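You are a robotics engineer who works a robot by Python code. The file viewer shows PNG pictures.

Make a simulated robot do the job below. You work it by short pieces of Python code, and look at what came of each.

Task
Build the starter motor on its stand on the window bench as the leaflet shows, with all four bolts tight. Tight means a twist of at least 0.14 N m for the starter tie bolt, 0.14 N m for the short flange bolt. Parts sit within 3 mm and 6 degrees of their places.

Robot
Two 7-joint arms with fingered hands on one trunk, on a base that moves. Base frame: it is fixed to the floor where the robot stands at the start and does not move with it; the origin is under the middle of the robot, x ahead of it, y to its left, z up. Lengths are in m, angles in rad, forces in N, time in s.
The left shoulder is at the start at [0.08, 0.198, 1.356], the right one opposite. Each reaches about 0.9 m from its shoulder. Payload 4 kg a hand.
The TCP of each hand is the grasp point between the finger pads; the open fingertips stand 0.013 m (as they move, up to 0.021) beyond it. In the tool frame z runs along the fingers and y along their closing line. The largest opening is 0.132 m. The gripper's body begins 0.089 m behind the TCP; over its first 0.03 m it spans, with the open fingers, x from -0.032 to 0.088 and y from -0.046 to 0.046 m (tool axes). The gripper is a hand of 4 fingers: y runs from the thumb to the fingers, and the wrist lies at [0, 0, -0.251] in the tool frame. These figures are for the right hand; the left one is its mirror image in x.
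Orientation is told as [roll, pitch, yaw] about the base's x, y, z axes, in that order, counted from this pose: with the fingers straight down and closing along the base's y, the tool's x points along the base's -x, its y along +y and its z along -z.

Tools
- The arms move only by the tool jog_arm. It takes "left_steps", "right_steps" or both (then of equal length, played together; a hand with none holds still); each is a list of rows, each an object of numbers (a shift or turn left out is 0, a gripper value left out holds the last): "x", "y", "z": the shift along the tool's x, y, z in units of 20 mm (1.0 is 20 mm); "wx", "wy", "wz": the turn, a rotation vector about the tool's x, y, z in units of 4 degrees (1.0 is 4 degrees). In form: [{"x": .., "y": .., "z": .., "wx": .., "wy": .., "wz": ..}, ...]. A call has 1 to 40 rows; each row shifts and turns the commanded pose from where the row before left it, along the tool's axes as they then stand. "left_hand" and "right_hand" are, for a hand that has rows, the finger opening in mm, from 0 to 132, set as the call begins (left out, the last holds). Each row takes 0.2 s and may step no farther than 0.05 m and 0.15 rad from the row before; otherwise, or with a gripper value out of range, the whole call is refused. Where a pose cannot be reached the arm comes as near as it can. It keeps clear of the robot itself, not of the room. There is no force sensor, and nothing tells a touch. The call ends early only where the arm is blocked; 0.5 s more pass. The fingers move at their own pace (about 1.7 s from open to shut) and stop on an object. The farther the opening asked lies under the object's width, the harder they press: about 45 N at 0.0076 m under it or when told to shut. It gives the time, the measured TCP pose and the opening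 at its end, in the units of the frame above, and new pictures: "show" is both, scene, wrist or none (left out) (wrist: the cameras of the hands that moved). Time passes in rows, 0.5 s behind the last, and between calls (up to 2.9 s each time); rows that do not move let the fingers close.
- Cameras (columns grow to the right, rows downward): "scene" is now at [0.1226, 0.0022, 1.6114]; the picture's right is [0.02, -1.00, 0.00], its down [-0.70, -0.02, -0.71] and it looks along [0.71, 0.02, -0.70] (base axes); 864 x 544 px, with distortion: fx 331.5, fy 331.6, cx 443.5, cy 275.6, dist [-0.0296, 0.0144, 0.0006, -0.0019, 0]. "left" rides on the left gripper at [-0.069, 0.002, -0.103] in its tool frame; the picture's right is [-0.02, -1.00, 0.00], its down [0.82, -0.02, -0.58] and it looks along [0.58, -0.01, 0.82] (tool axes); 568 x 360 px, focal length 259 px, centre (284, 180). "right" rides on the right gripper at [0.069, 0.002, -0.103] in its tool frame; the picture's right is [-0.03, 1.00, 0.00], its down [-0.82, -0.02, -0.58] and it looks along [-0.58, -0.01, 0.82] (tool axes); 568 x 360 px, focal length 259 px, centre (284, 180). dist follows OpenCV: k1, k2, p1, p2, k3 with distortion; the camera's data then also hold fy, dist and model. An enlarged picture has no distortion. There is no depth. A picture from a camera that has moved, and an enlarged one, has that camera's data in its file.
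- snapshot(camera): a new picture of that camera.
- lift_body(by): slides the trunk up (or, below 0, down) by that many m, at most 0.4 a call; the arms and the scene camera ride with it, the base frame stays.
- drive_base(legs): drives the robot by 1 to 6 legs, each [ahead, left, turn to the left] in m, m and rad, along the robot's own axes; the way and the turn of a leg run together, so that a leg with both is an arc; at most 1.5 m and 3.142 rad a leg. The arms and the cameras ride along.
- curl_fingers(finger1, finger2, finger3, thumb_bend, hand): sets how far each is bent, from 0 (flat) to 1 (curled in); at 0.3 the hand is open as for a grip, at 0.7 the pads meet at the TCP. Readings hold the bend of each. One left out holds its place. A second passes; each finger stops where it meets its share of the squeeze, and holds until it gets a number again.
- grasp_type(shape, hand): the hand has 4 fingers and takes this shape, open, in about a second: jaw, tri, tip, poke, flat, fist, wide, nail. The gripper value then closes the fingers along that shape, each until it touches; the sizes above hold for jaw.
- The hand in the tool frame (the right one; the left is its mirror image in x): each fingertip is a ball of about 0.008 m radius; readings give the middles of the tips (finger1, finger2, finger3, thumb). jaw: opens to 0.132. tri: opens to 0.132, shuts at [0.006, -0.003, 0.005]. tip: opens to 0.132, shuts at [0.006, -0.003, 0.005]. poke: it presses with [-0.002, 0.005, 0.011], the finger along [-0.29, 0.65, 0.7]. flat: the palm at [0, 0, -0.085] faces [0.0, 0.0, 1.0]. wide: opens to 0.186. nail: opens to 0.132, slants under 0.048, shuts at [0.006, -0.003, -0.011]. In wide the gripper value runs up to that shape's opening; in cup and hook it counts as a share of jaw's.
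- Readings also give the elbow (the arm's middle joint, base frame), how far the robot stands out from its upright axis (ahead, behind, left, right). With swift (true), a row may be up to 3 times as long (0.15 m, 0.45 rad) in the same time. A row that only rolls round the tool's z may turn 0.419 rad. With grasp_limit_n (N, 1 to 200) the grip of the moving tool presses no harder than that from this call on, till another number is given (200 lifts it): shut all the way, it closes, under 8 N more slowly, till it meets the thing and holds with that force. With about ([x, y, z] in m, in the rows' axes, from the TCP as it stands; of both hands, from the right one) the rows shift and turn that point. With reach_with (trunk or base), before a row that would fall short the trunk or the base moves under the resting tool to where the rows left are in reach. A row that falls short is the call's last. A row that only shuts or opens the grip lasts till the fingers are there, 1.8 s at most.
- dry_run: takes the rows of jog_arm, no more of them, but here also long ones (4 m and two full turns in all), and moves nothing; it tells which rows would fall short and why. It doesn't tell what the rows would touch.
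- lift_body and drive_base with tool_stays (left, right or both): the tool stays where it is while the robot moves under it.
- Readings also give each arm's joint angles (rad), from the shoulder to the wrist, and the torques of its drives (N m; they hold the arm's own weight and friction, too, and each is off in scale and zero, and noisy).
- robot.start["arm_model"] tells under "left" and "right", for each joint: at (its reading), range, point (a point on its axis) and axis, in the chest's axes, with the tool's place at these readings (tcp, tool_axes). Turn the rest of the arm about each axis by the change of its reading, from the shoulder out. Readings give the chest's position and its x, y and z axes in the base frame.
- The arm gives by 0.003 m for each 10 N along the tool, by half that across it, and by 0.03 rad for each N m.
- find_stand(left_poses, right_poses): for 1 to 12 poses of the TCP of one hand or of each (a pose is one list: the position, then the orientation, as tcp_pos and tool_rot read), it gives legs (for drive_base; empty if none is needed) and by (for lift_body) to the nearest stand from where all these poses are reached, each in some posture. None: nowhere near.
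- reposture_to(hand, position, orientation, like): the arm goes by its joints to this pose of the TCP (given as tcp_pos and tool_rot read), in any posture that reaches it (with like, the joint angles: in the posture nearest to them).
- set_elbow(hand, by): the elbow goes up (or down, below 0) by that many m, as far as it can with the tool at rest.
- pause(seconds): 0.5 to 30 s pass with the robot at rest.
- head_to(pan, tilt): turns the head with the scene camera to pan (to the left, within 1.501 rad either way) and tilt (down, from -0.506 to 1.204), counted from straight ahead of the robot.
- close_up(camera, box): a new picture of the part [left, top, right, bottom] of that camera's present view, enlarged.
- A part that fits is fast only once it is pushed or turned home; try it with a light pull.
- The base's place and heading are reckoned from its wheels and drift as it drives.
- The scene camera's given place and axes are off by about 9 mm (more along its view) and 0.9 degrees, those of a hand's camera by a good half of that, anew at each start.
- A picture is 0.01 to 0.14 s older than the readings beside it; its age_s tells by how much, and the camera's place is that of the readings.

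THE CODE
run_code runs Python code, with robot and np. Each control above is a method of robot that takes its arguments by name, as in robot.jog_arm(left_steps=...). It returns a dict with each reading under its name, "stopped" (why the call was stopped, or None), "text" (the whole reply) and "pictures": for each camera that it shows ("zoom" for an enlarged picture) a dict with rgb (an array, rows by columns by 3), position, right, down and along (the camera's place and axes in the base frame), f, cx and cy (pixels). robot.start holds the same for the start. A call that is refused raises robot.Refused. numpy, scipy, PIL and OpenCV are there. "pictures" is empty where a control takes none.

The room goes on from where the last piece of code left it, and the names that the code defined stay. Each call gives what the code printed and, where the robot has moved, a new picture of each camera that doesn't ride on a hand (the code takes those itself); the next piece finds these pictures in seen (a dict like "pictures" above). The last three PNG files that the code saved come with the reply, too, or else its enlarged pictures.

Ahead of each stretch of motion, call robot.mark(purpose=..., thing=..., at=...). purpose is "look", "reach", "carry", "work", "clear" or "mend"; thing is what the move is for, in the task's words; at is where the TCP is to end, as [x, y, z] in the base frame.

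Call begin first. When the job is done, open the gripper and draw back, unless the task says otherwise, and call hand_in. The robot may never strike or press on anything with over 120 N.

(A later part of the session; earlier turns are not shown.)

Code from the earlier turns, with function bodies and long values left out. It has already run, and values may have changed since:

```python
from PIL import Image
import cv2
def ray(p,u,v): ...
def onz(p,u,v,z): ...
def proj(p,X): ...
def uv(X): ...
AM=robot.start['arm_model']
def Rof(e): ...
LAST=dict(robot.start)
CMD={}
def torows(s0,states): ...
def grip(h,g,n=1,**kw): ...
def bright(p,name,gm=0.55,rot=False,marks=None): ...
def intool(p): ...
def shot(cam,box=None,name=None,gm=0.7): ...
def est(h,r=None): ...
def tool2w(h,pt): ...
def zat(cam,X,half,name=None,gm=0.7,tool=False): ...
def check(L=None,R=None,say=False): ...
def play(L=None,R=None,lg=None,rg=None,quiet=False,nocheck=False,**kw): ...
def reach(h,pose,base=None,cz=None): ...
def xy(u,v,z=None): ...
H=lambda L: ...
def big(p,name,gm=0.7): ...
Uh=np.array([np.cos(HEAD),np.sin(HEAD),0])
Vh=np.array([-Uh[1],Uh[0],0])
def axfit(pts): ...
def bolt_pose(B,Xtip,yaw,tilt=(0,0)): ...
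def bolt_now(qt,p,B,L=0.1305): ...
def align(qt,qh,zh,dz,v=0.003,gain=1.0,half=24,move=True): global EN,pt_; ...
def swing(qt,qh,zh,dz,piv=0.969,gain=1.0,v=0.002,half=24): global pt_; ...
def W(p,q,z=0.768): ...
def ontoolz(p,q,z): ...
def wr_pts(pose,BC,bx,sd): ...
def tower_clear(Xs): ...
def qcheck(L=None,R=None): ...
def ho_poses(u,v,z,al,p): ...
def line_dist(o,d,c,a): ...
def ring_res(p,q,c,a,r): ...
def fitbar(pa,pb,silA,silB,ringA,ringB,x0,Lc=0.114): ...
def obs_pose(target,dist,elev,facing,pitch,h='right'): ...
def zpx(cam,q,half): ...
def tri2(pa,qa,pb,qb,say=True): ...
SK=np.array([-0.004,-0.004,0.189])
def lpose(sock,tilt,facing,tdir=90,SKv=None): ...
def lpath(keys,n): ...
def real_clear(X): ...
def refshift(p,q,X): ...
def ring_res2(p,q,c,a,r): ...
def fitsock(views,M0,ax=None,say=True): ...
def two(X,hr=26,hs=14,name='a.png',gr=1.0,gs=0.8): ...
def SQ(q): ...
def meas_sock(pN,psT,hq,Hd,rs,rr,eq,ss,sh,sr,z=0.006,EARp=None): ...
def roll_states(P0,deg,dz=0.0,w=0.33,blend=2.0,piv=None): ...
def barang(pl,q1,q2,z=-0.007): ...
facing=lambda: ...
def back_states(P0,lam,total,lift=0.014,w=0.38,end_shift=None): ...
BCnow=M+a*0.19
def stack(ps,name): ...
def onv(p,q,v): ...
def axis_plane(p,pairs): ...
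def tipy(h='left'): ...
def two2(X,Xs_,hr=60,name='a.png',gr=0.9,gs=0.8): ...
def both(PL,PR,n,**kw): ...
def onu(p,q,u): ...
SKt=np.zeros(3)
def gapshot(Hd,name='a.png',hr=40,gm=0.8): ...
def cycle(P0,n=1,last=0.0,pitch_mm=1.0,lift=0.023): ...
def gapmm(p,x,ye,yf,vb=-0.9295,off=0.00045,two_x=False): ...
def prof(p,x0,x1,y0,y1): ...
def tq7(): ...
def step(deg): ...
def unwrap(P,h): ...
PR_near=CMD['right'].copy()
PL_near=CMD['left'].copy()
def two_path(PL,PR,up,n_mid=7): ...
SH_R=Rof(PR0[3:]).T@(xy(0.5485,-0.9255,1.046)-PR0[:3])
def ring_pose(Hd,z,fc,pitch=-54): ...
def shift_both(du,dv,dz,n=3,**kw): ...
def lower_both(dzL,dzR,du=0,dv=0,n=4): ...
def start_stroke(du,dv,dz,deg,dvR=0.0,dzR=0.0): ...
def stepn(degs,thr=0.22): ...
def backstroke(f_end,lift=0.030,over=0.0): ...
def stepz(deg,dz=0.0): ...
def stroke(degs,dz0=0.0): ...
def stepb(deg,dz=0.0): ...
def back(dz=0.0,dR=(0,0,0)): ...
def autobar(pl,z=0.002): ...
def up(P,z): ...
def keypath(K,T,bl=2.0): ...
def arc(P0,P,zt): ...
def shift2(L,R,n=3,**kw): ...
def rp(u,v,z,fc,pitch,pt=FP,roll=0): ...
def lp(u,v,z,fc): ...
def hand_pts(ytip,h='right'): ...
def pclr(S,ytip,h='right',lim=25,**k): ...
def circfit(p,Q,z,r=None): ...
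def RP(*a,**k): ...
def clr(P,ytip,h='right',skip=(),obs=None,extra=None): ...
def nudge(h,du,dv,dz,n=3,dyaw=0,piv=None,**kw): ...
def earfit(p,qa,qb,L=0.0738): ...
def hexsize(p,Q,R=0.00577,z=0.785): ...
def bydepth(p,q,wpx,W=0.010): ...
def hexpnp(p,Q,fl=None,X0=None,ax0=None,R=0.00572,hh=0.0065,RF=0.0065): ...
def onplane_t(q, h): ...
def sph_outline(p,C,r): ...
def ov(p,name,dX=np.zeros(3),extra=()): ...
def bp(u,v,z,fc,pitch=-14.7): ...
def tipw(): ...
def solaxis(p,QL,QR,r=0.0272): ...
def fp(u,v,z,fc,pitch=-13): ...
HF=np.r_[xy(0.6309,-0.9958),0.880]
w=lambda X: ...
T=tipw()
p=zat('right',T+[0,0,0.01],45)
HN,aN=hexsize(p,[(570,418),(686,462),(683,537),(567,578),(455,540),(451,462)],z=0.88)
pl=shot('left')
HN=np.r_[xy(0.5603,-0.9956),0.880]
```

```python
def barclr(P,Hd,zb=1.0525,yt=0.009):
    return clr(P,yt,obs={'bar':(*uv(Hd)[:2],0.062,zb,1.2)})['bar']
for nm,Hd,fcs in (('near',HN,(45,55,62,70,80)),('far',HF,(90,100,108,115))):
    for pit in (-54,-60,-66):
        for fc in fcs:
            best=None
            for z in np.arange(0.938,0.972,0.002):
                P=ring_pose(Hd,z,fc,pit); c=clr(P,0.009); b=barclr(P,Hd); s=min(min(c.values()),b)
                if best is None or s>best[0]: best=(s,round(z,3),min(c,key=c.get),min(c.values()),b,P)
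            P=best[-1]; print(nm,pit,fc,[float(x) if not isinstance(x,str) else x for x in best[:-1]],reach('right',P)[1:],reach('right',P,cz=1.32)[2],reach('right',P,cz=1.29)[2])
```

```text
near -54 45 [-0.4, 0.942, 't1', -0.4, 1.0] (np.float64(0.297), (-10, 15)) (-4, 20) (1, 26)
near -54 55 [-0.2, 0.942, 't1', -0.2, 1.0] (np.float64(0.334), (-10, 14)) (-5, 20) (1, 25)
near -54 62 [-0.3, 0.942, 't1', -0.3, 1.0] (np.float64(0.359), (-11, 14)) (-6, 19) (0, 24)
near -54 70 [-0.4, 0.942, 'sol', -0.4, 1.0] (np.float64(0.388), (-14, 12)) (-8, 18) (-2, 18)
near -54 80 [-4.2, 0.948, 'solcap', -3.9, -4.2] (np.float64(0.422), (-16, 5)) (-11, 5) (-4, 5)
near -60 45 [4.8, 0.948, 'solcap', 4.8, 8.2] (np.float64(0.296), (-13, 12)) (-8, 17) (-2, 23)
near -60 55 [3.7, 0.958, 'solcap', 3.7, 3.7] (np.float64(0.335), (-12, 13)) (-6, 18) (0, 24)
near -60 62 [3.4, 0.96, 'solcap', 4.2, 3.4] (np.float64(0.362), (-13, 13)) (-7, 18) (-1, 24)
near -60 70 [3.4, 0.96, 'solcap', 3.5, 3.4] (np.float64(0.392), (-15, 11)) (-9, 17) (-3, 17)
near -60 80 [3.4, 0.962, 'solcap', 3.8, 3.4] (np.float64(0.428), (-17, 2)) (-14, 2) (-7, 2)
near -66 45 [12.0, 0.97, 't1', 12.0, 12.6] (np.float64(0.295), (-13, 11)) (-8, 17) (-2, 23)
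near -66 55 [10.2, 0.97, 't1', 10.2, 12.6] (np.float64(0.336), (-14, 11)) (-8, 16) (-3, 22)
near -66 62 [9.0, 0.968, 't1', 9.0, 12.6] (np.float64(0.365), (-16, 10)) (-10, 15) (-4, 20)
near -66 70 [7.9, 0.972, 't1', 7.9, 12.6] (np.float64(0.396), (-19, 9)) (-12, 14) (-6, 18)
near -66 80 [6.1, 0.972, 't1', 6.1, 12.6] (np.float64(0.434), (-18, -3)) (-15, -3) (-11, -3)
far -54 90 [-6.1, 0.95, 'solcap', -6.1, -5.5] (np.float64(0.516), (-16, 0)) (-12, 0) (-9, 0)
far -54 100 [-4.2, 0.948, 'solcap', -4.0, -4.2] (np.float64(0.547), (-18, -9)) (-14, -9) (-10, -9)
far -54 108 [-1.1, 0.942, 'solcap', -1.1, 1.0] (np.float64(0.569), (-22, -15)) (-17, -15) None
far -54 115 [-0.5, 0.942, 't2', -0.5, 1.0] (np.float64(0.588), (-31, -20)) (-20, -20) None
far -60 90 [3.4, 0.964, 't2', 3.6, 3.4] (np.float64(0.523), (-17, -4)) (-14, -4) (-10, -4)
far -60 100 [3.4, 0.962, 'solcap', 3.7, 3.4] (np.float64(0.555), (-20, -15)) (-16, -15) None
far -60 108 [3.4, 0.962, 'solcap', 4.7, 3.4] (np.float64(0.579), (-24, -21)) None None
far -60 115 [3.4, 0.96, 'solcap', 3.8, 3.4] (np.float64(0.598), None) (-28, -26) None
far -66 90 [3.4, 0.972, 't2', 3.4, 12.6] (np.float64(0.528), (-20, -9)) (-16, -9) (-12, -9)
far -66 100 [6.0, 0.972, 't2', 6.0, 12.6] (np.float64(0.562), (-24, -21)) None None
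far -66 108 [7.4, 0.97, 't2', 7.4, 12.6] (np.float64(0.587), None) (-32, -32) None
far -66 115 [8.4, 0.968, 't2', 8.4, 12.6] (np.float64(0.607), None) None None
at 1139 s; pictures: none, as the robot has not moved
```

```python
eL=est('left'); Xm=eL[:3]-[0,0,0.187]
p2=zat('scene',eL[:3]-[0,0,0.09],50); bright(p2,'b.png',0.7)
print(np.round(proj(p2,eL[:3])),np.round(proj(p2,Xm)),np.round(proj(p2,eL[:3]-[0,0,0.09])),np.round(proj(p2,eL[:3]-[0,0,0.09]+0.01*Vh)))
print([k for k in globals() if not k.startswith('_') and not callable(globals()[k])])
```

```text
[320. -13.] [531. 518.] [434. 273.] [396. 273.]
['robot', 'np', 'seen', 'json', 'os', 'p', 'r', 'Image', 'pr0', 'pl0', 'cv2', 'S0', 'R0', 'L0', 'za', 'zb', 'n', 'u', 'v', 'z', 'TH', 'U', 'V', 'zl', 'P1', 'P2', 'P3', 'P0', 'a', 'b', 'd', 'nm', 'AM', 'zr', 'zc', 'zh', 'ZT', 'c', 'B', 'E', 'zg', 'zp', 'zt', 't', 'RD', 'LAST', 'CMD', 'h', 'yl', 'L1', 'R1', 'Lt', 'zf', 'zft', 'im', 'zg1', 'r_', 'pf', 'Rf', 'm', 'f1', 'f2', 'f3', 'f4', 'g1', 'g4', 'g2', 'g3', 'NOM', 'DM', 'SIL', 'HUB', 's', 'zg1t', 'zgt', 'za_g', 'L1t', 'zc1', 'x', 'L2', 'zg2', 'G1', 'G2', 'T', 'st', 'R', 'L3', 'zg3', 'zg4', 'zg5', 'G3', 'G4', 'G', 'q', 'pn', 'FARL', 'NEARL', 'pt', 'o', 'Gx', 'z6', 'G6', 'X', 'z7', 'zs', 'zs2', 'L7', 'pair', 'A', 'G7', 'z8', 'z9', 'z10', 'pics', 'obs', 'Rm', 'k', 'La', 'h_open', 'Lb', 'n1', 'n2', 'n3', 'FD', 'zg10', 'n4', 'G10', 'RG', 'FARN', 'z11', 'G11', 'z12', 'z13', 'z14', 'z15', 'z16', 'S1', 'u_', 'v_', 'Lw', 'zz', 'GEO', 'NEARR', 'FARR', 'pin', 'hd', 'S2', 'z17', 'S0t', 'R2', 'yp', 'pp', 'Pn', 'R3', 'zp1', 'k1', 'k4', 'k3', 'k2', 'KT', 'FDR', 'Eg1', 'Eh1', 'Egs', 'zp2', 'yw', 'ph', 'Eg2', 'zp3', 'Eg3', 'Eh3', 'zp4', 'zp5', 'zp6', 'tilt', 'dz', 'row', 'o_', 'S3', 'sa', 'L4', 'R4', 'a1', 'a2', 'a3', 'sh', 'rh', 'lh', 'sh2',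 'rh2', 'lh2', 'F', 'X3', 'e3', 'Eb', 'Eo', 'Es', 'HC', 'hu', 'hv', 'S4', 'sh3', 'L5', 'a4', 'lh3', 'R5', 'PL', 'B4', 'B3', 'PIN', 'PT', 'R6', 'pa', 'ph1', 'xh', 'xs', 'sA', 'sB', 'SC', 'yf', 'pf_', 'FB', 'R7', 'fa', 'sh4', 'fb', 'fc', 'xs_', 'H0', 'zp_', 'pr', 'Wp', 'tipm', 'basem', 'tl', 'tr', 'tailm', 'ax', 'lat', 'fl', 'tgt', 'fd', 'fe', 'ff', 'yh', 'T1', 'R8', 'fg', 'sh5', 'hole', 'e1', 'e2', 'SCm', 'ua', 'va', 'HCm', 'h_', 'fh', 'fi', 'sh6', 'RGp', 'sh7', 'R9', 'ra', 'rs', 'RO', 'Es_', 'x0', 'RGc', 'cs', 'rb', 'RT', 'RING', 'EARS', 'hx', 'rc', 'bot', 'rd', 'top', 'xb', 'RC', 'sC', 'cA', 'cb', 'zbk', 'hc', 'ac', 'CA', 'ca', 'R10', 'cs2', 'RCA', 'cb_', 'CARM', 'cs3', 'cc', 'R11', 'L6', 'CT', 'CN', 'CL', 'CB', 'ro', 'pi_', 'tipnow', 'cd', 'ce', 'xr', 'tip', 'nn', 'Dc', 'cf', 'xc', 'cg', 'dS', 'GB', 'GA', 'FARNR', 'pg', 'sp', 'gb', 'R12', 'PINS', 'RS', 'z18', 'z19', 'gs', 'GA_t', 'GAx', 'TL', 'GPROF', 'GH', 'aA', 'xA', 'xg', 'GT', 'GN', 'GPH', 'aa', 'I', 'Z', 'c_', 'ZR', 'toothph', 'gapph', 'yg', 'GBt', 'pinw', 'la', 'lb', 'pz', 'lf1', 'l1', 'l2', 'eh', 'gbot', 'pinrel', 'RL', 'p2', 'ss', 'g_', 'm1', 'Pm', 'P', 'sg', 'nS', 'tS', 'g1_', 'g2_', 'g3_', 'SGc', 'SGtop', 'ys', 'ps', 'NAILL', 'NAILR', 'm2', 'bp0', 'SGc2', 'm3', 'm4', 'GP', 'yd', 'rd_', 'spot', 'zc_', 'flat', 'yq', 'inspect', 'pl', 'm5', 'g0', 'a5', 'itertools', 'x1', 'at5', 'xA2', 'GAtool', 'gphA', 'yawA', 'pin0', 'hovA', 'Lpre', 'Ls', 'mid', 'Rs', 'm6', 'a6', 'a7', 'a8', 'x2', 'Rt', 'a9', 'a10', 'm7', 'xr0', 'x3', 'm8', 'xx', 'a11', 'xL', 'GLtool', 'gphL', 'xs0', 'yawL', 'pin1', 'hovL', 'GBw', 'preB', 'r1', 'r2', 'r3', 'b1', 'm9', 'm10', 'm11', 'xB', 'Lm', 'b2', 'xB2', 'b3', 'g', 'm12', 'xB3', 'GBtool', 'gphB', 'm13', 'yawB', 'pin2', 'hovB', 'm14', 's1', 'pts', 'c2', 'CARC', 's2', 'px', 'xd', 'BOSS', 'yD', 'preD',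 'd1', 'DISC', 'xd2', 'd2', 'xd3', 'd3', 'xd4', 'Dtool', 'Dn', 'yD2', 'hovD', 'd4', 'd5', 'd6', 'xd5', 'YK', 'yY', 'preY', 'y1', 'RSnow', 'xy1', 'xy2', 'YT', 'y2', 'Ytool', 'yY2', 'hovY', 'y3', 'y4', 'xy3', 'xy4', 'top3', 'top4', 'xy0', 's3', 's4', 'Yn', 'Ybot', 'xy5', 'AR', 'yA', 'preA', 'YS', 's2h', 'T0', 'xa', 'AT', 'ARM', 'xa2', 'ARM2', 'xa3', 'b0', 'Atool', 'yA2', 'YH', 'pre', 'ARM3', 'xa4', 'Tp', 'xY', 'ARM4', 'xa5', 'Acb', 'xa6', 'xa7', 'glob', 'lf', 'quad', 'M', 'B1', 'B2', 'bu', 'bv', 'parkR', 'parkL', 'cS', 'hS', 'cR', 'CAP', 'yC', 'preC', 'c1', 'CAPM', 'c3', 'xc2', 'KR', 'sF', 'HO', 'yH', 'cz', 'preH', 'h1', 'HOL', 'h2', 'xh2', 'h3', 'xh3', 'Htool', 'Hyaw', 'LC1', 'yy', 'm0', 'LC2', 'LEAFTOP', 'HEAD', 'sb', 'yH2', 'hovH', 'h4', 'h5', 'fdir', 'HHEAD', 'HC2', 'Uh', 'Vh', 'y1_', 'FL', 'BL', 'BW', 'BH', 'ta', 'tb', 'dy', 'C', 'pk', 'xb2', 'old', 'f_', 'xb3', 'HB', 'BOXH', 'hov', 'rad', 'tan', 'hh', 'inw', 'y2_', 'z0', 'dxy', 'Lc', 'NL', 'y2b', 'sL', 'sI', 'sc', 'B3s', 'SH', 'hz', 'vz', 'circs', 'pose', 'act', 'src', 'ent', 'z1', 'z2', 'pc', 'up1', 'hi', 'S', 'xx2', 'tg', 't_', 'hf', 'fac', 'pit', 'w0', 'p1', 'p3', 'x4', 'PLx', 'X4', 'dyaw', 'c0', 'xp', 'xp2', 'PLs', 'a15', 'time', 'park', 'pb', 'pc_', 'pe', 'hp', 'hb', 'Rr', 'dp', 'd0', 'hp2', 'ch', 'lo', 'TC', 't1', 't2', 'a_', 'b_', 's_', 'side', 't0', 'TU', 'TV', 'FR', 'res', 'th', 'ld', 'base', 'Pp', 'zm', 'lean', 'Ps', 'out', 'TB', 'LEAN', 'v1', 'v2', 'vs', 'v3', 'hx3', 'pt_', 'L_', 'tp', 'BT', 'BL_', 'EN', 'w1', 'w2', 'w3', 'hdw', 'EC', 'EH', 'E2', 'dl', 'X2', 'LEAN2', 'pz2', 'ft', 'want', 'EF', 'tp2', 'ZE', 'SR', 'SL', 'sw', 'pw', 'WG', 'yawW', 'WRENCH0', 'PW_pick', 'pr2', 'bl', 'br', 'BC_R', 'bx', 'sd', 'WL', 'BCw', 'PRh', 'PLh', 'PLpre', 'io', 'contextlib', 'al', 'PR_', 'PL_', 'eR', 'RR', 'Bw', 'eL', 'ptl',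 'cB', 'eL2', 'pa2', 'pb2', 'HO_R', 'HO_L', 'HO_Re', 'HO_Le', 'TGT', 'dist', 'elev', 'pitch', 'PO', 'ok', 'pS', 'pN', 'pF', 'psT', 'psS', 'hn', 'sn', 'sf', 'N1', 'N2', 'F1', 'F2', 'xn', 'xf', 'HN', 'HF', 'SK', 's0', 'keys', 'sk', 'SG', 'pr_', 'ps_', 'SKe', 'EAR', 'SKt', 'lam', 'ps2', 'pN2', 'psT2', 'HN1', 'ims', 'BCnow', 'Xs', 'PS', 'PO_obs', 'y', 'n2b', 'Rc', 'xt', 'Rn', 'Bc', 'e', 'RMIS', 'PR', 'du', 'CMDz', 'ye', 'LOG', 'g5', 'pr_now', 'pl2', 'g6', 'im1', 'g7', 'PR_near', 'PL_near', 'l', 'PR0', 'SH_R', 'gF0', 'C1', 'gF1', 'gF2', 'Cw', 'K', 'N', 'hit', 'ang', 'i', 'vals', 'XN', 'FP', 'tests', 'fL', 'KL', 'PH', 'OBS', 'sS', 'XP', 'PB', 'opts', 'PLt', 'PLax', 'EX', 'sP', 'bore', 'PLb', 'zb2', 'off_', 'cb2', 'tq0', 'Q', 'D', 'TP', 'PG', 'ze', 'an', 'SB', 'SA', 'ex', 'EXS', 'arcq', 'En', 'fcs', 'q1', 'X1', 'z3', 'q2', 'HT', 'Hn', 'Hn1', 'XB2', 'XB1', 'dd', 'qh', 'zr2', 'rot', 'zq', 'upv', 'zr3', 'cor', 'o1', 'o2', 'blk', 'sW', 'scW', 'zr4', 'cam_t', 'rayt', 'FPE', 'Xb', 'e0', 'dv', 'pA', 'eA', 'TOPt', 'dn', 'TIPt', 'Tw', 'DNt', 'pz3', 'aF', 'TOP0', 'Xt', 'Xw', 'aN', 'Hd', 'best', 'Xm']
at 1139 s; pictures: b.png
```

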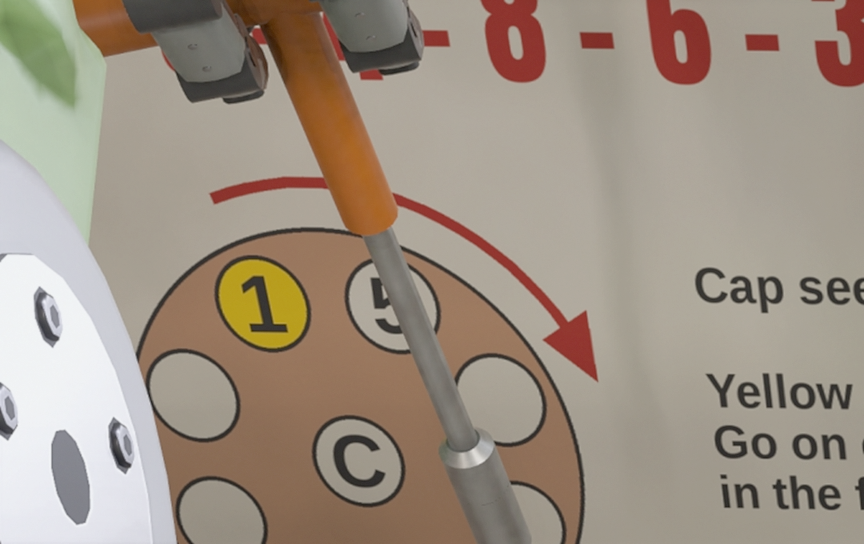

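```python
ptl=intool(pl); print(ontoolz(ptl,(558,521),-0.008),ontoolz(ptl,(553,22),-0.004), BCnow, SK, SKt)
print(uv(PL_near[:3]),uv(PR_near[:3]),np.degrees(PR_near[3:]))
FN=75
def rg_(Hd,z,fc,back=0.0,pitch=-60,du=0,dv=0):
    d=np.cos(np.radians(fc))*Uh+np.sin(np.radians(fc))*Vh
    return unwrap(ring_pose(Hd-back*d+du*Uh+dv*Vh,z,fc,pitch),'right')
e=est('right')
KR=[CMD['right'],fp(0.540,-0.999,0.896,5,-15),fp(0.525,-1.03,0.925,25,-28),rg_(HN,0.972,FN,0.07,du=-0.008),rg_(HN,0.972,FN,0.045,du=-0.008),rg_(HN,0.972,FN,0.0,du=-0.008)]
SR=keypath(KR,[0,3,7.5,18,22,28],2.0)
KL=[CMD['left'],lp(0.745,-0.66,1.11,-72),lp(0.62,-0.785,1.115,-50),lp(0.512,-0.885,1.10,-22),lp(0.512,-0.965,1.09,-4),lp(0.552,-0.9956,1.082,3.9),lp(0.552,-0.9956,1.082,3.9)]
SL=keypath(KL,[0,5,10.5,15.5,19,23,28],2.0)
print(len(SL),len(SR),pclr(SR,0.026))
print(np.round(np.linalg.norm(np.diff(SL[:,:3],axis=0),axis=1)*1000))
print(np.round(np.linalg.norm(np.diff(SR[:,3:],axis=0),axis=1),2))
print(check(L=SL,R=SR,say=True))
```

```text
[ 0.0571 -0.0009 -0.008 ] [-0.0587  0.0017 -0.004 ] [ 0.7758 -0.7386  1.1738] [-0.004 -0.004  0.189] [0. 0. 0.]
[ 0.5475 -0.9271  1.1593] [ 0.5481 -0.9307  1.048 ] [ -0.4612 -53.8303 105.5114]
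30 30 {'tower': (8.5, 0), 'tieN': (8.6, 0), 'earN': (11.3, 0), 'sol': (10.5, 0), 'solcap': (12.4, 29), 'n1': (10.9, 29), 'eN': (19.9, 0), 't1': (5.7, 29), 't2': (24.8, 29)}
[20. 27. 27. 27. 27. 29. 32. 32. 32. 32. 31. 30. 30. 30. 29. 24. 23. 23. 19. 14. 13. 13.  9.  3.  0.  0.  0.  0.  0.]
[0.   0.   0.02 0.07 0.09 0.09 0.09 0.1  0.1  0.1  0.1  0.1  0.1  0.1  0.1  0.1  0.1  0.07 0.03 0.   0.   0.   0.   0.   0.   0.   0.   0.   0.  ]
right hand would fall short: row 12, 13, 14, 24, 25, 26, 27, 28, 29 (row 12: joint 5 at its end (1 is at the shoulder); short by 0.004 m and 0.087 rad; another posture of the arm reaches the last pose; with reach_with the robot looks for a place from which the rows are in reach)
left fingertips at the last pose, as now bent (base frame): [[0.784, -0.829, 1.074], [0.818, -0.818, 1.075], [0.812, -0.799, 1.075], [0.777, -0.812, 1.075]]
right fingertips at the last pose, as now bent (base frame): [[0.781, -0.823, 0.952], [0.78, -0.805, 0.983], [0.816, -0.805, 0.983], [0.815, -0.823, 0.952]]
False
at 1139 s; pictures: scene
```

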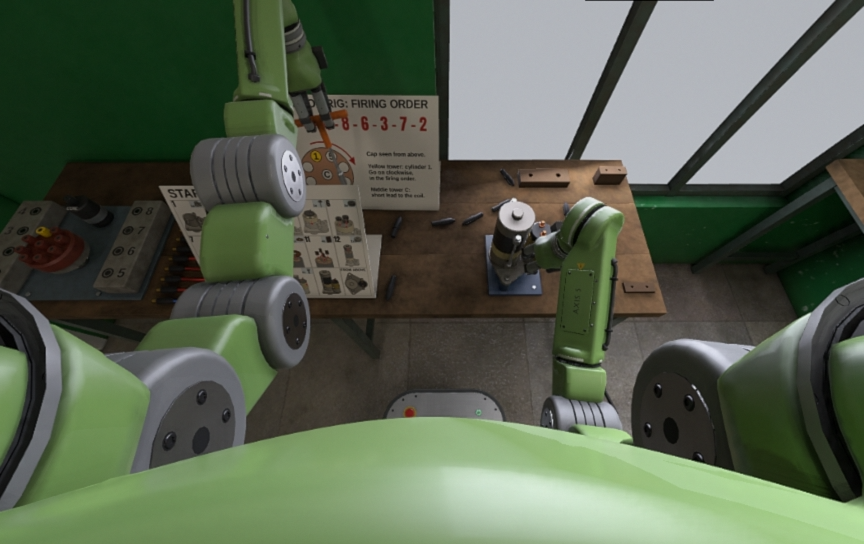

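```python
print([(j['range']) for j in AM['right']['joints']] if 'joints' in AM['right'] else AM['right'].keys())
def rpath(fc,pit,z=0.972,Hd=HN):
    KR=[CMD['right'],fp(0.540,-0.999,0.896,5,-15),fp(0.535,-1.035,0.925,0.45*fc,-22),rg_(Hd,z,fc,0.06,pit,du=-0.008),rg_(Hd,z,fc,0.04,pit,du=-0.008),rg_(Hd,z,fc,0.0,pit,du=-0.008)]
    return keypath(KR,[0,3,8.5,18,22,28],2.0)
for fc in (62,75,85,95):
    for pit in (-54,-60):
        S=rpath(fc,pit); S=np.vstack([S,[rg_(HN,0.96,fc,0,pit)]]); ok,t=qcheck(L=np.array([CMD['left']]*len(S)),R=S); print(fc,pit,ok,t.split('\n')[0][:230])
```

```text
dict_keys(['at', 'range', 'point', 'axis', 'slides', 'tcp', 'tool_axes'])
62 -54 False right hand would fall short: row 21, 25, 26, 27, 28, 29, 31 (row 21: joint 5, 6 at its end (1 is at the shoulder); short by 0.006 m and 0.017 rad; another posture of the arm reaches the last pose; with reach_with the robot looks f
62 -60 False right hand would fall short: row 15, 16, 17, 20, 22, 23, 24, 25, 26, 27, 28, 29, 31 (row 15: joint 5 at its end (1 is at the shoulder); short by 0.004 m and 0.087 rad; another posture of the arm reaches the last pose; with reach_w
75 -54 True 
75 -60 False right hand would fall short: row 22, 24, 26, 28, 31 (row 22: joint 5, 6 at its end (1 is at the shoulder); short by 0.006 m and 0.017 rad; another posture of the arm reaches the last pose; with reach_with the robot looks for a pla
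85 -54 True 
85 -60 True 
95 -54 True 
95 -60 True
at 1139 s; pictures: scene
```

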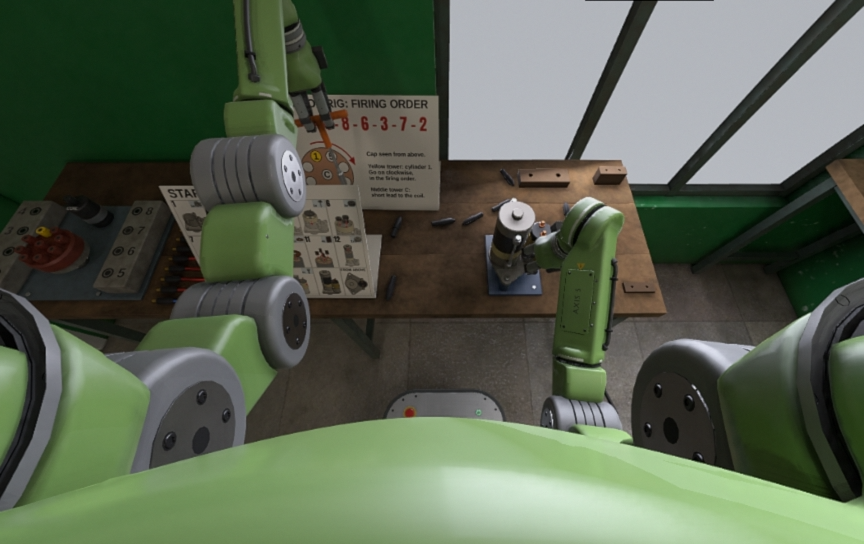

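```python
FN=87
SR=rpath(FN,-60,0.974); print(pclr(SR,0.026),pclr([rg_(HN,0.963,FN)],0.009),barclr(rg_(HN,0.963,FN),HN))
print(qcheck(L=SL,R=SR)[1][:200])
def longrun(Ls,Rs):
    a={'left_steps':torows(CMD['left'],np.array(Ls)),'right_steps':torows(CMD['right'],np.array(Rs))}
    return robot.dry_run(**a)['text'].split('\n')[0][:260]
idx=[3,6,10,14,18,22,29]
def Lf(Hd,z,fc):
    P=np.r_[Hd[:2],z,0,0,SL[-1][5]+np.radians(fc-3.9)]; return P
for Hd,fr in ((HN,87),(HF,92),(HF,98)):
    for lo,hi in ((-164,40),(-175,30)):
        Ls=[SL[i] for i in idx]; Rs=[SR[i] for i in idx]
        if Hd is HF:
            Ls+=[Lf(HN+(-0.035*Vh),1.09,4),Lf(HF+(-0.035*Vh),1.09,10)]; Rs+=[rg_(HN,0.98,FN,dv=-0.035),rg_(HF,0.98,fr,dv=-0.035)]
        for f,z in ((4,1.06),(-50,1.06),(-110,1.06),(lo,1.06),(lo+24,1.095),(-80,1.095),(-20,1.095),(hi,1.095),(hi,1.06)):
            Ls.append(Lf(Hd,z,f)); Rs.append(rg_(Hd,0.963,fr))
        print(uv(Hd)[0],fr,lo,hi,len(Ls),longrun(Ls,Rs))
```

```text
{'tower': (8.5, 0), 'tieN': (8.6, 0), 'earN': (11.3, 0), 'sol': (10.5, 0), 'solcap': (12.7, 0), 'n1': (10.3, 29), 'eN': (19.9, 0), 't1': (1.6, 29), 't2': (18.4, 29), 'n2': (22.0, 29)} {'tower': (20.2, 0), 'sol': (16.3, 0), 'solcap': (4.0, 0), 't1': (4.7, 0), 't2': (19.7, 0), 'n1': (4.5, 0), 'n2': (20.0, 0)} 3.4

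0.5603 87 -164 40 16 every row is in reach
0.5603 87 -175 30 16 every row is in reach
0.6309 92 -164 40 18 every row is in reach
0.6309 92 -175 30 18 every row is in reach
0.6309 98 -164 40 18 every row is in reach
0.6309 98 -175 30 18 every row is in reach
at 1139 s; pictures: scene
```

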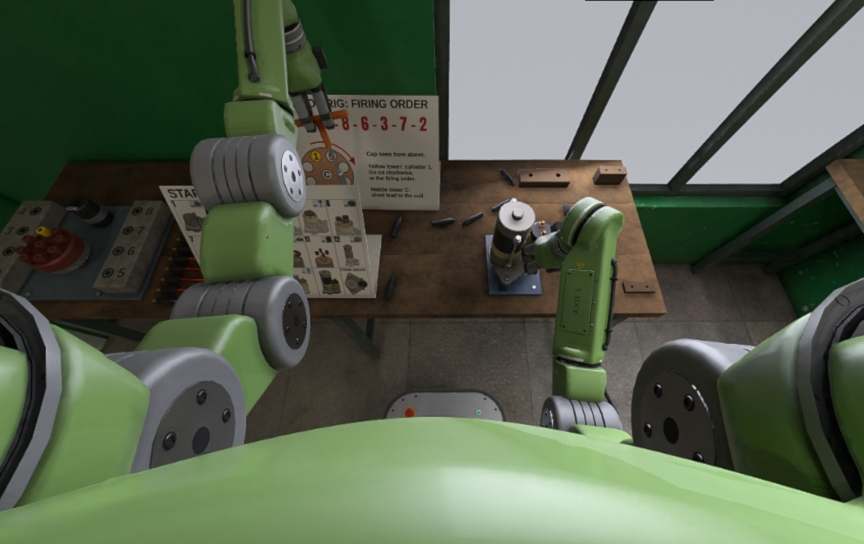

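```python
SR=rpath(FN,-60,0.978); print(pclr(SR,0.023))
robot.mark(purpose='carry',thing='socket wrench to the short flange bolt',at=[float(x) for x in SL[-1][:3]])
play(L=SL,R=SR,rg=30)
print(uv(est('left')[:3]),facing(),uv(tool2w('right',SH_R)),tipy(),tipy('right'))
p=shot('right'); big(p,'a.png')
p2=zat('scene',HN+[0,0,0.04],50); bright(p2,'b.png',0.7)
```

```text
{'tower': (9.7, 0), 'tieN': (10.1, 0), 'earN': (12.3, 0), 'sol': (9.1, 0), 'solcap': (11.3, 0), 't1': (6.0, 29), 'n1': (14.6, 29), 'eN': (18.1, 0), 't2': (22.0, 29)}
left t 1146.2 pos [ 0.7972 -0.8152  1.0801] rot [-0.0024  0.0028 -2.8017] err mm [-0.8 -3.3 -1.9] mrad [-2.  3. -1.] grip 0.004
   q [-0.857, 0.632, 1.031, 0.25, 0.951, -2.461, 0.311] tq [0.32, 18.44, 14.37, 6.51, 0.12, 0.08, 0.01] elbow [0.5401, -0.6473, 1.2664] chest z 1.3484
right t 1146.2 pos [ 0.7984 -0.8173  0.9762] rot [-0.0011 -1.0477  1.792 ] err mm [-0.9  0.7 -1.2] mrad [-1. -1.  3.] grip 0.0295
   q [0.607, -0.201, 1.304, 0.464, 2.873, 2.801, -1.548] tq [-0.83, 9.81, 12.08, 4.64, 0.71, 0.85, -0.03] elbow [0.557, -0.9281, 1.1388] chest z 1.3484
[ 0.5504 -0.9986  1.0801] 3.8223155937653246 [ 0.5516 -0.9947  0.9768] [9.9, 10.5, -9.0, -10.4] [23.0, 22.9, -22.6, -23.2]
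at 1148 s; pictures: scene, a.png, b.png
```

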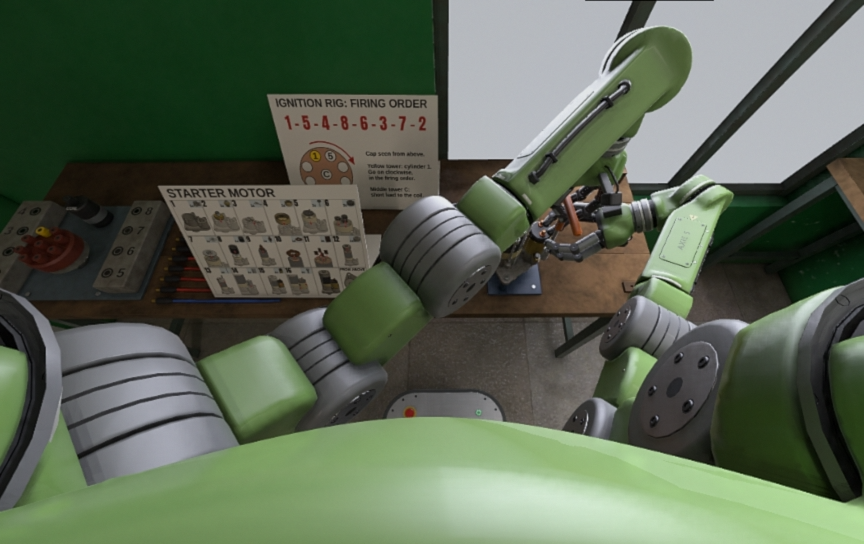

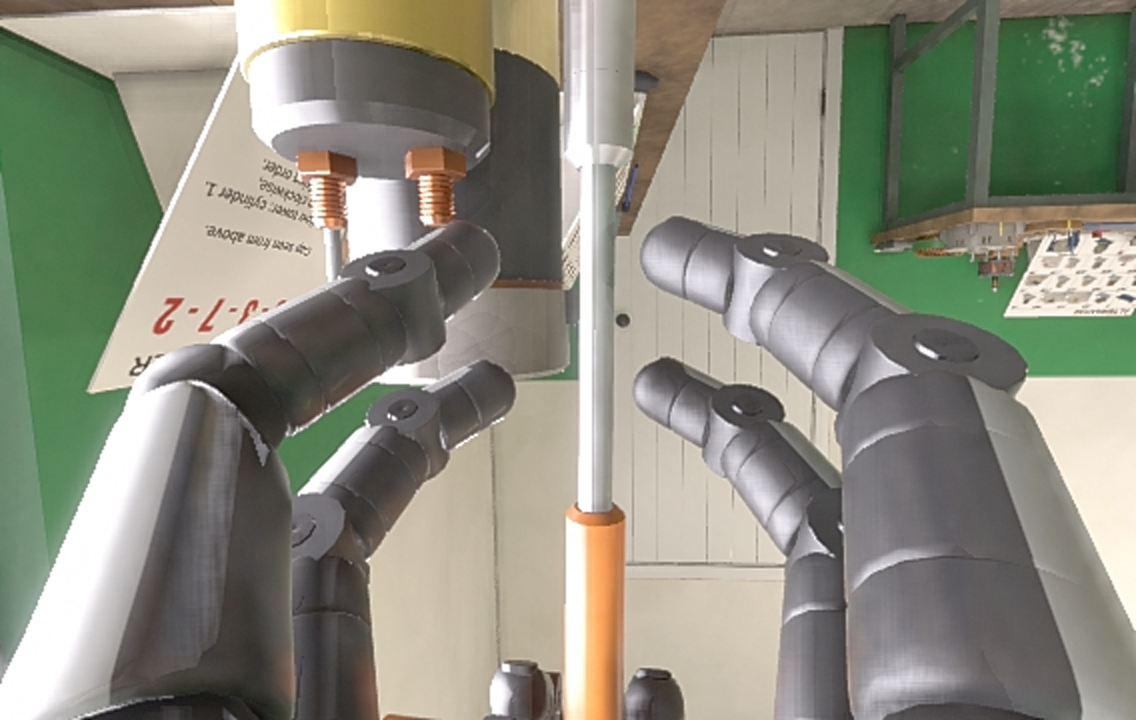

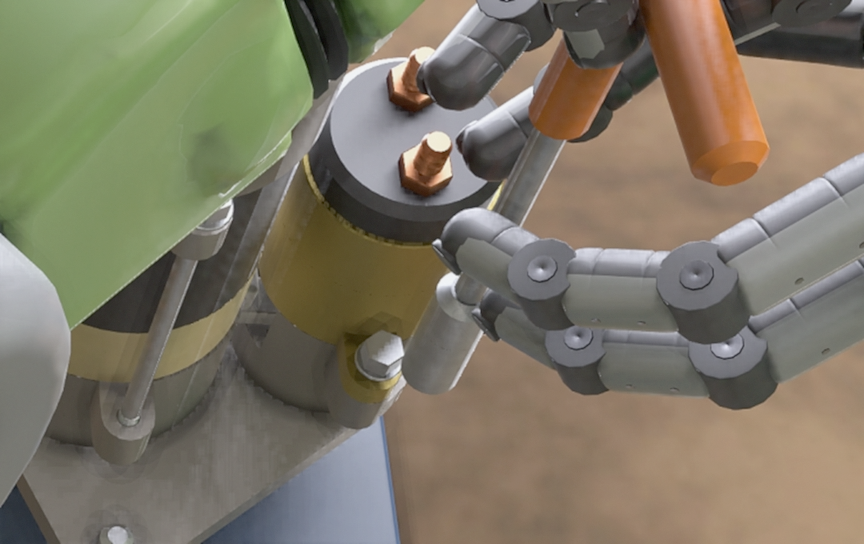

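```python
def tri2(o1,d1,o2,d2):
    A=np.array([d1,-d2]).T; t=np.linalg.lstsq(A,o2-o1,rcond=None)[0]; X1=o1+t[0]*d1; X2=o2+t[1]*d2; return (X1+X2)/2,np.linalg.norm(X1-X2)
dS=HN-onz(p2,382,352,0.880); print('scene offset',uv(dS))
for qr,qs in (((598,163),(462,290)),((595,508),(558,122))):
    o1,d1=ray(p,*H([qr])[0]); o2,d2=ray(p2,*qs); X,m=tri2(o1,d1,o2+dS,d2); print(uv(X),round(m*1000,1))
a=zat('right',np.r_[xy(0.546,-1.0),0.93],60); big(a,'a.png')
b=zat('scene',HN+[0,0,0.025],25); bright(b,'b.png',0.7)
```

```text
scene offset [ 0.0014 -0.0021  0.    ]
[ 0.5464 -0.9998  0.9373] 3.4
[ 0.5476 -0.9991  1.0163] 2.3
at 1148 s; pictures: a.png, b.png
```

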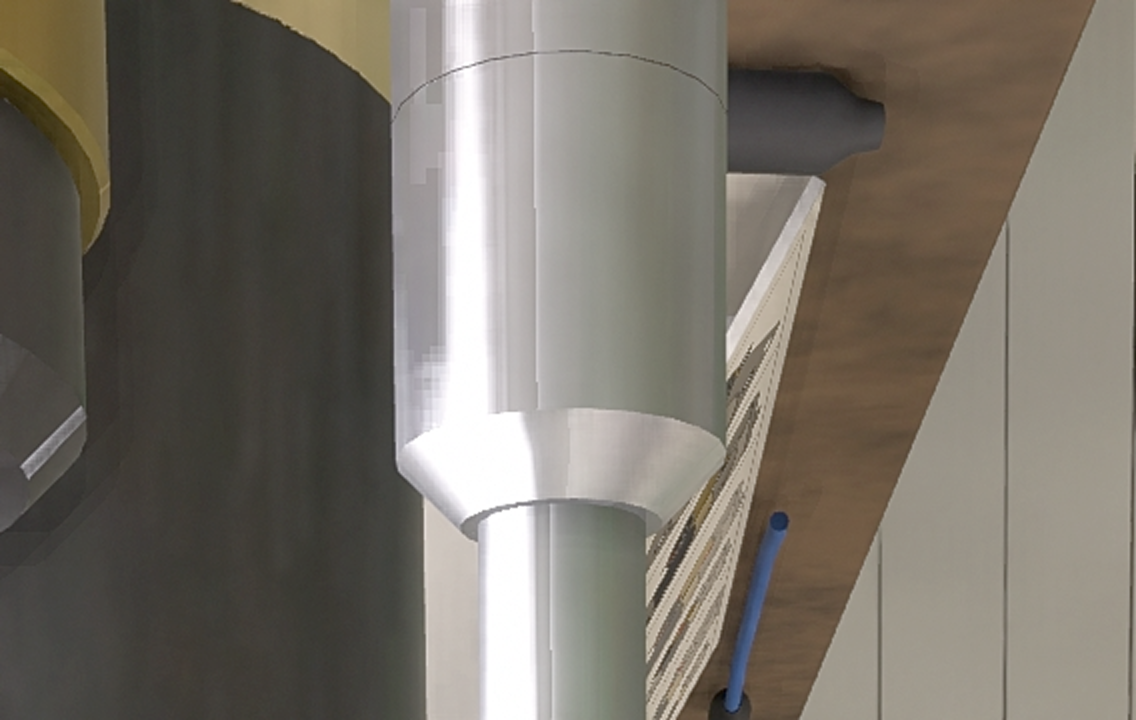

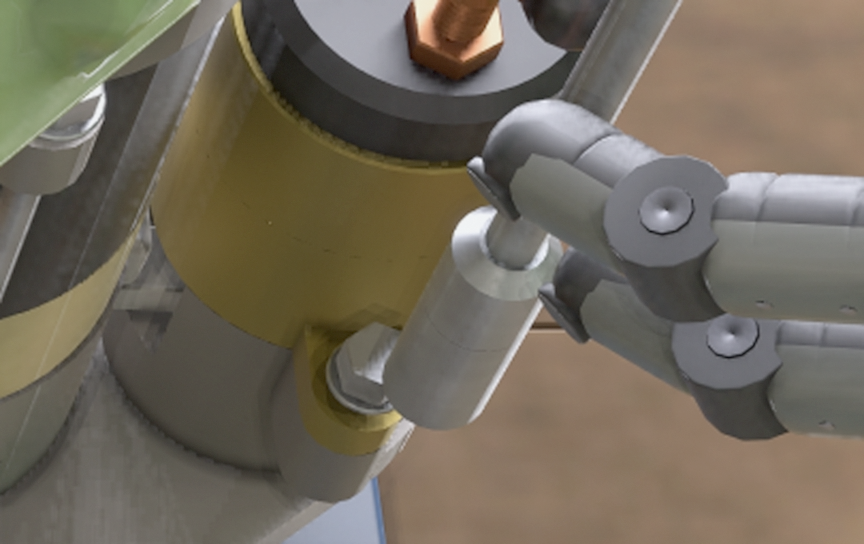

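```python
eR=est('right'); print(uv(eR[:3]+Rof(eR[3:])@bydepth(a,(561,460),329,W=0.0156)))
Pt=CMD['right'].copy(); Pt[:3]+=0.0069*Uh+[0,0,-0.001]; print(pclr([Pt],0.023))
robot.mark(purpose='carry',thing='socket wrench to the short flange bolt',at=[float(x) for x in np.r_[HN[:2],1.061]])
shift2((11.0,3.0,-5),(6.5,0,-1),n=4)
p=shot('right'); big(p,'a.png')
p2=zat('scene',HN+[0,0,0.04],50); bright(p2,'b.png',0.7)
print(uv(est('left')[:3]),uv(tool2w('right',SH_R)))
```

```text
[ 0.5464 -0.9978  0.9339]
{'tower': (16.8, 0), 'solcap': (17.3, 0), 't1': (4.1, 0), 't2': (17.0, 0), 'n1': (12.9, 0), 'n2': (21.6, 0)}
moved L [ 9.9  3.1 -4.9] R [ 6.7 -0.  -1.1] [9.9, 9.4, -10.0, -8.8] [23.0, 22.9, -22.6, -23.2]
[ 0.5603 -0.9955  1.0752] [ 0.5583 -0.9947  0.9757]
at 1149 s; pictures: scene, a.png, b.png
```

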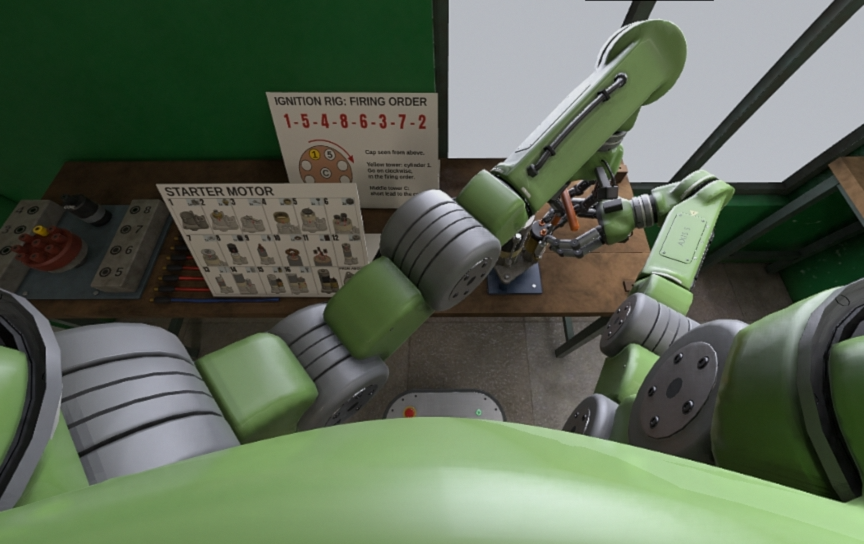

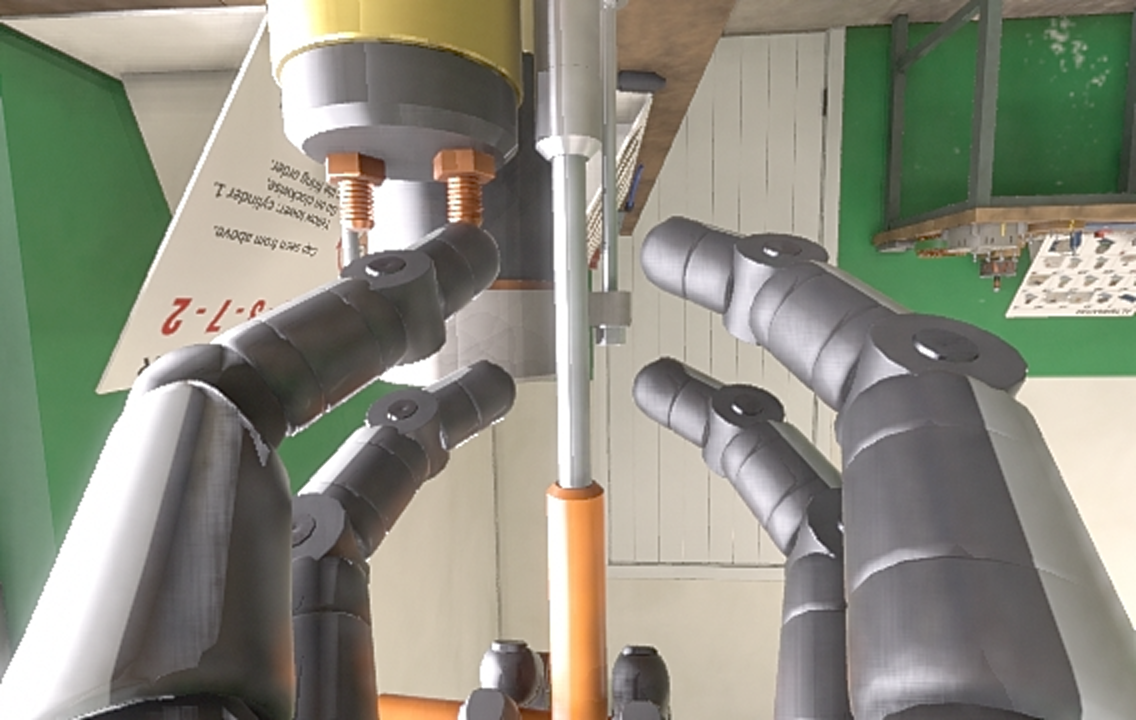

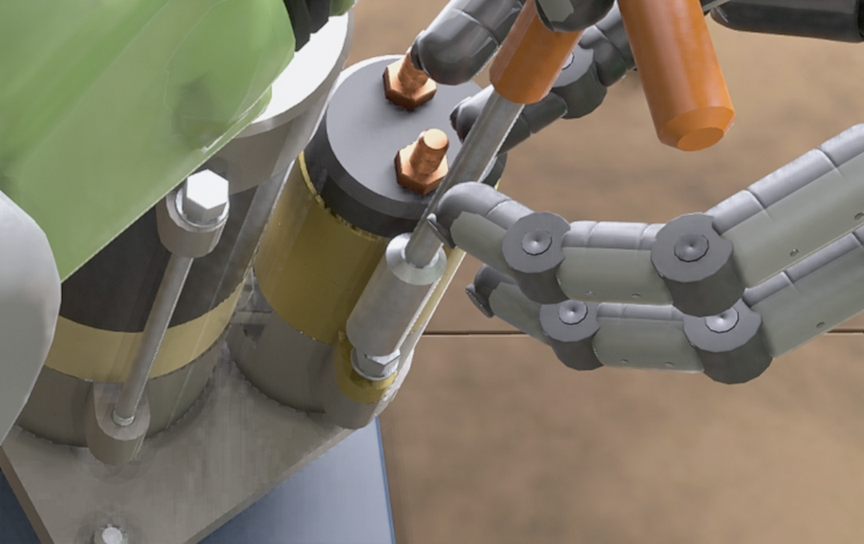

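```python
a=zat('right',np.r_[xy(0.557,-0.996),0.925],60); big(a,'a.png')
b=zat('scene',HN+[0,0,0.025],25); bright(b,'b.png',0.7)
for qr,qs in (((570,156),(421,254)),((576,486),(523,84))):
    o1,d1=ray(p,*H([qr])[0]); o2,d2=ray(p2,*qs); X,m=tri2(o1,d1,o2+dS,d2); print(uv(X),round(m*1000,1))
```

```text
[ 0.5594 -0.9931  0.9325] 2.8
[ 0.5592 -0.9944  1.0118] 3.1
at 1149 s; pictures: a.png, b.png
```

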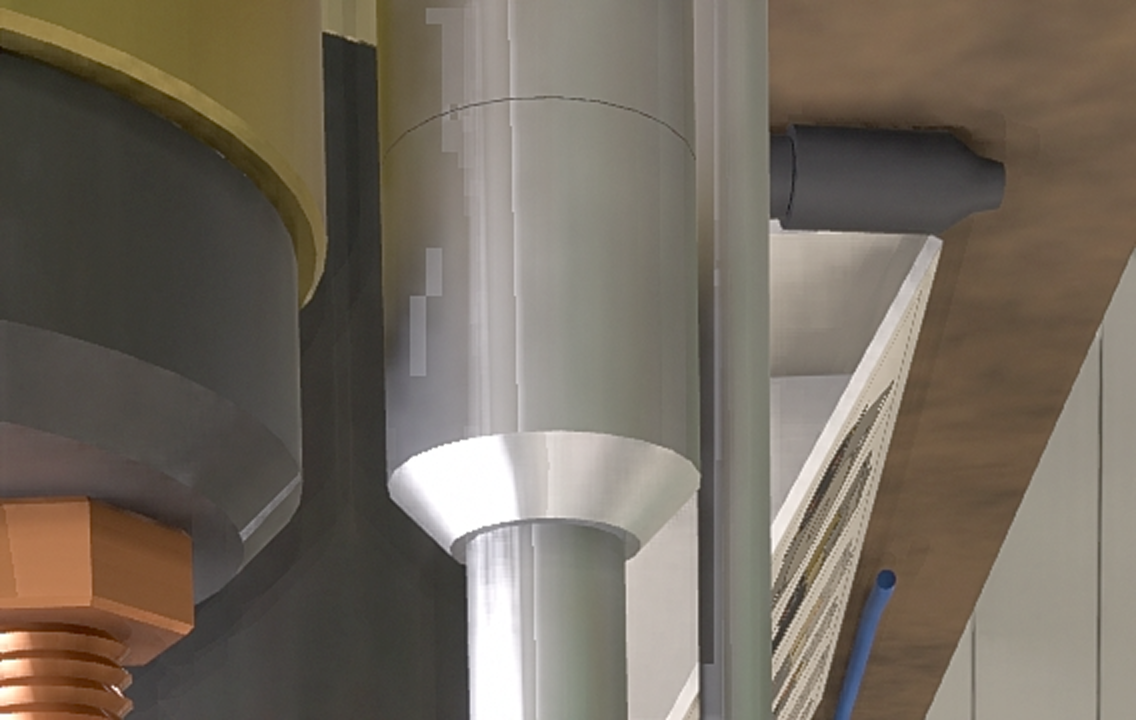

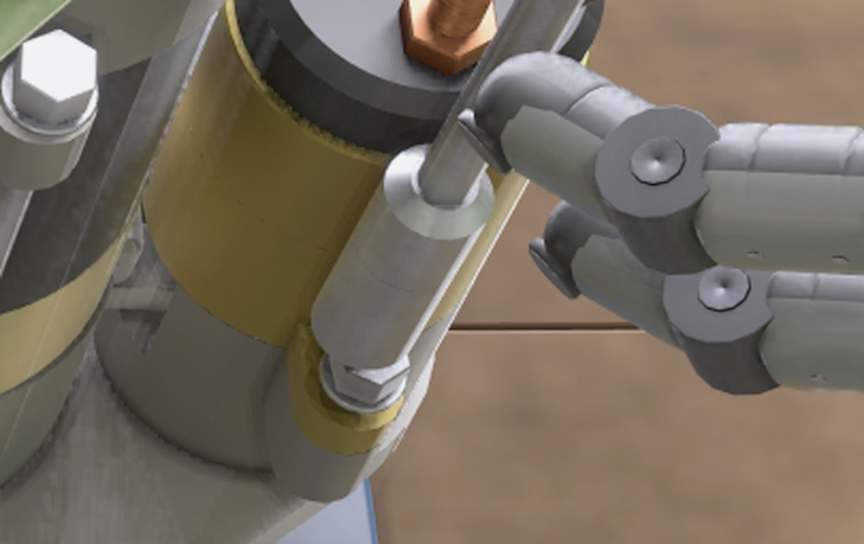

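```python
PL0,PR0=CMD['left'].copy(),CMD['right'].copy(); eL,eR=est('left'),est('right')
f=np.array([0,0,0.15,0.5,0.85,1.0])
dL=np.r_[(0*Uh-3.0*Vh+[0,0,-4.0])*1e-3,0,0,0]; dR=np.r_[(1.0*Uh-1.0*Vh+[0,0,-13.0])*1e-3,0,0,0]
play(L=PL0+np.outer(f,dL),R=PR0+np.outer(f,dR),rg=1.5,grasp_limit_n=8,quiet=True)
print(uv(est('left')[:3]),uv(tool2w('right',SH_R)),tipy(),tipy('right'))
def look(Hd):
    a=zat('right',Hd+[0,0,0.012],60); big(a,'a.png')
    b=zat('scene',Hd+[0,0,0.012],20); Image.fromarray(cv2.resize((255*(b['rgb']/255.)**0.7).astype(np.uint8)[100:460,250:620],None,fx=2.5,fy=2.5,interpolation=cv2.INTER_CUBIC)).save('b.png'); return a,b
a,b=look(HN); p=shot('right'); big(p,'c.png')
```

```text
[ 0.562  -0.9981  1.0688] [ 0.5608 -0.9968  0.9645] [11.3, 10.7, -10.0, -8.8] [6.1, 5.1, -4.0, -4.1]
at 1152 s; pictures: scene, a.png, b.png, c.png
```

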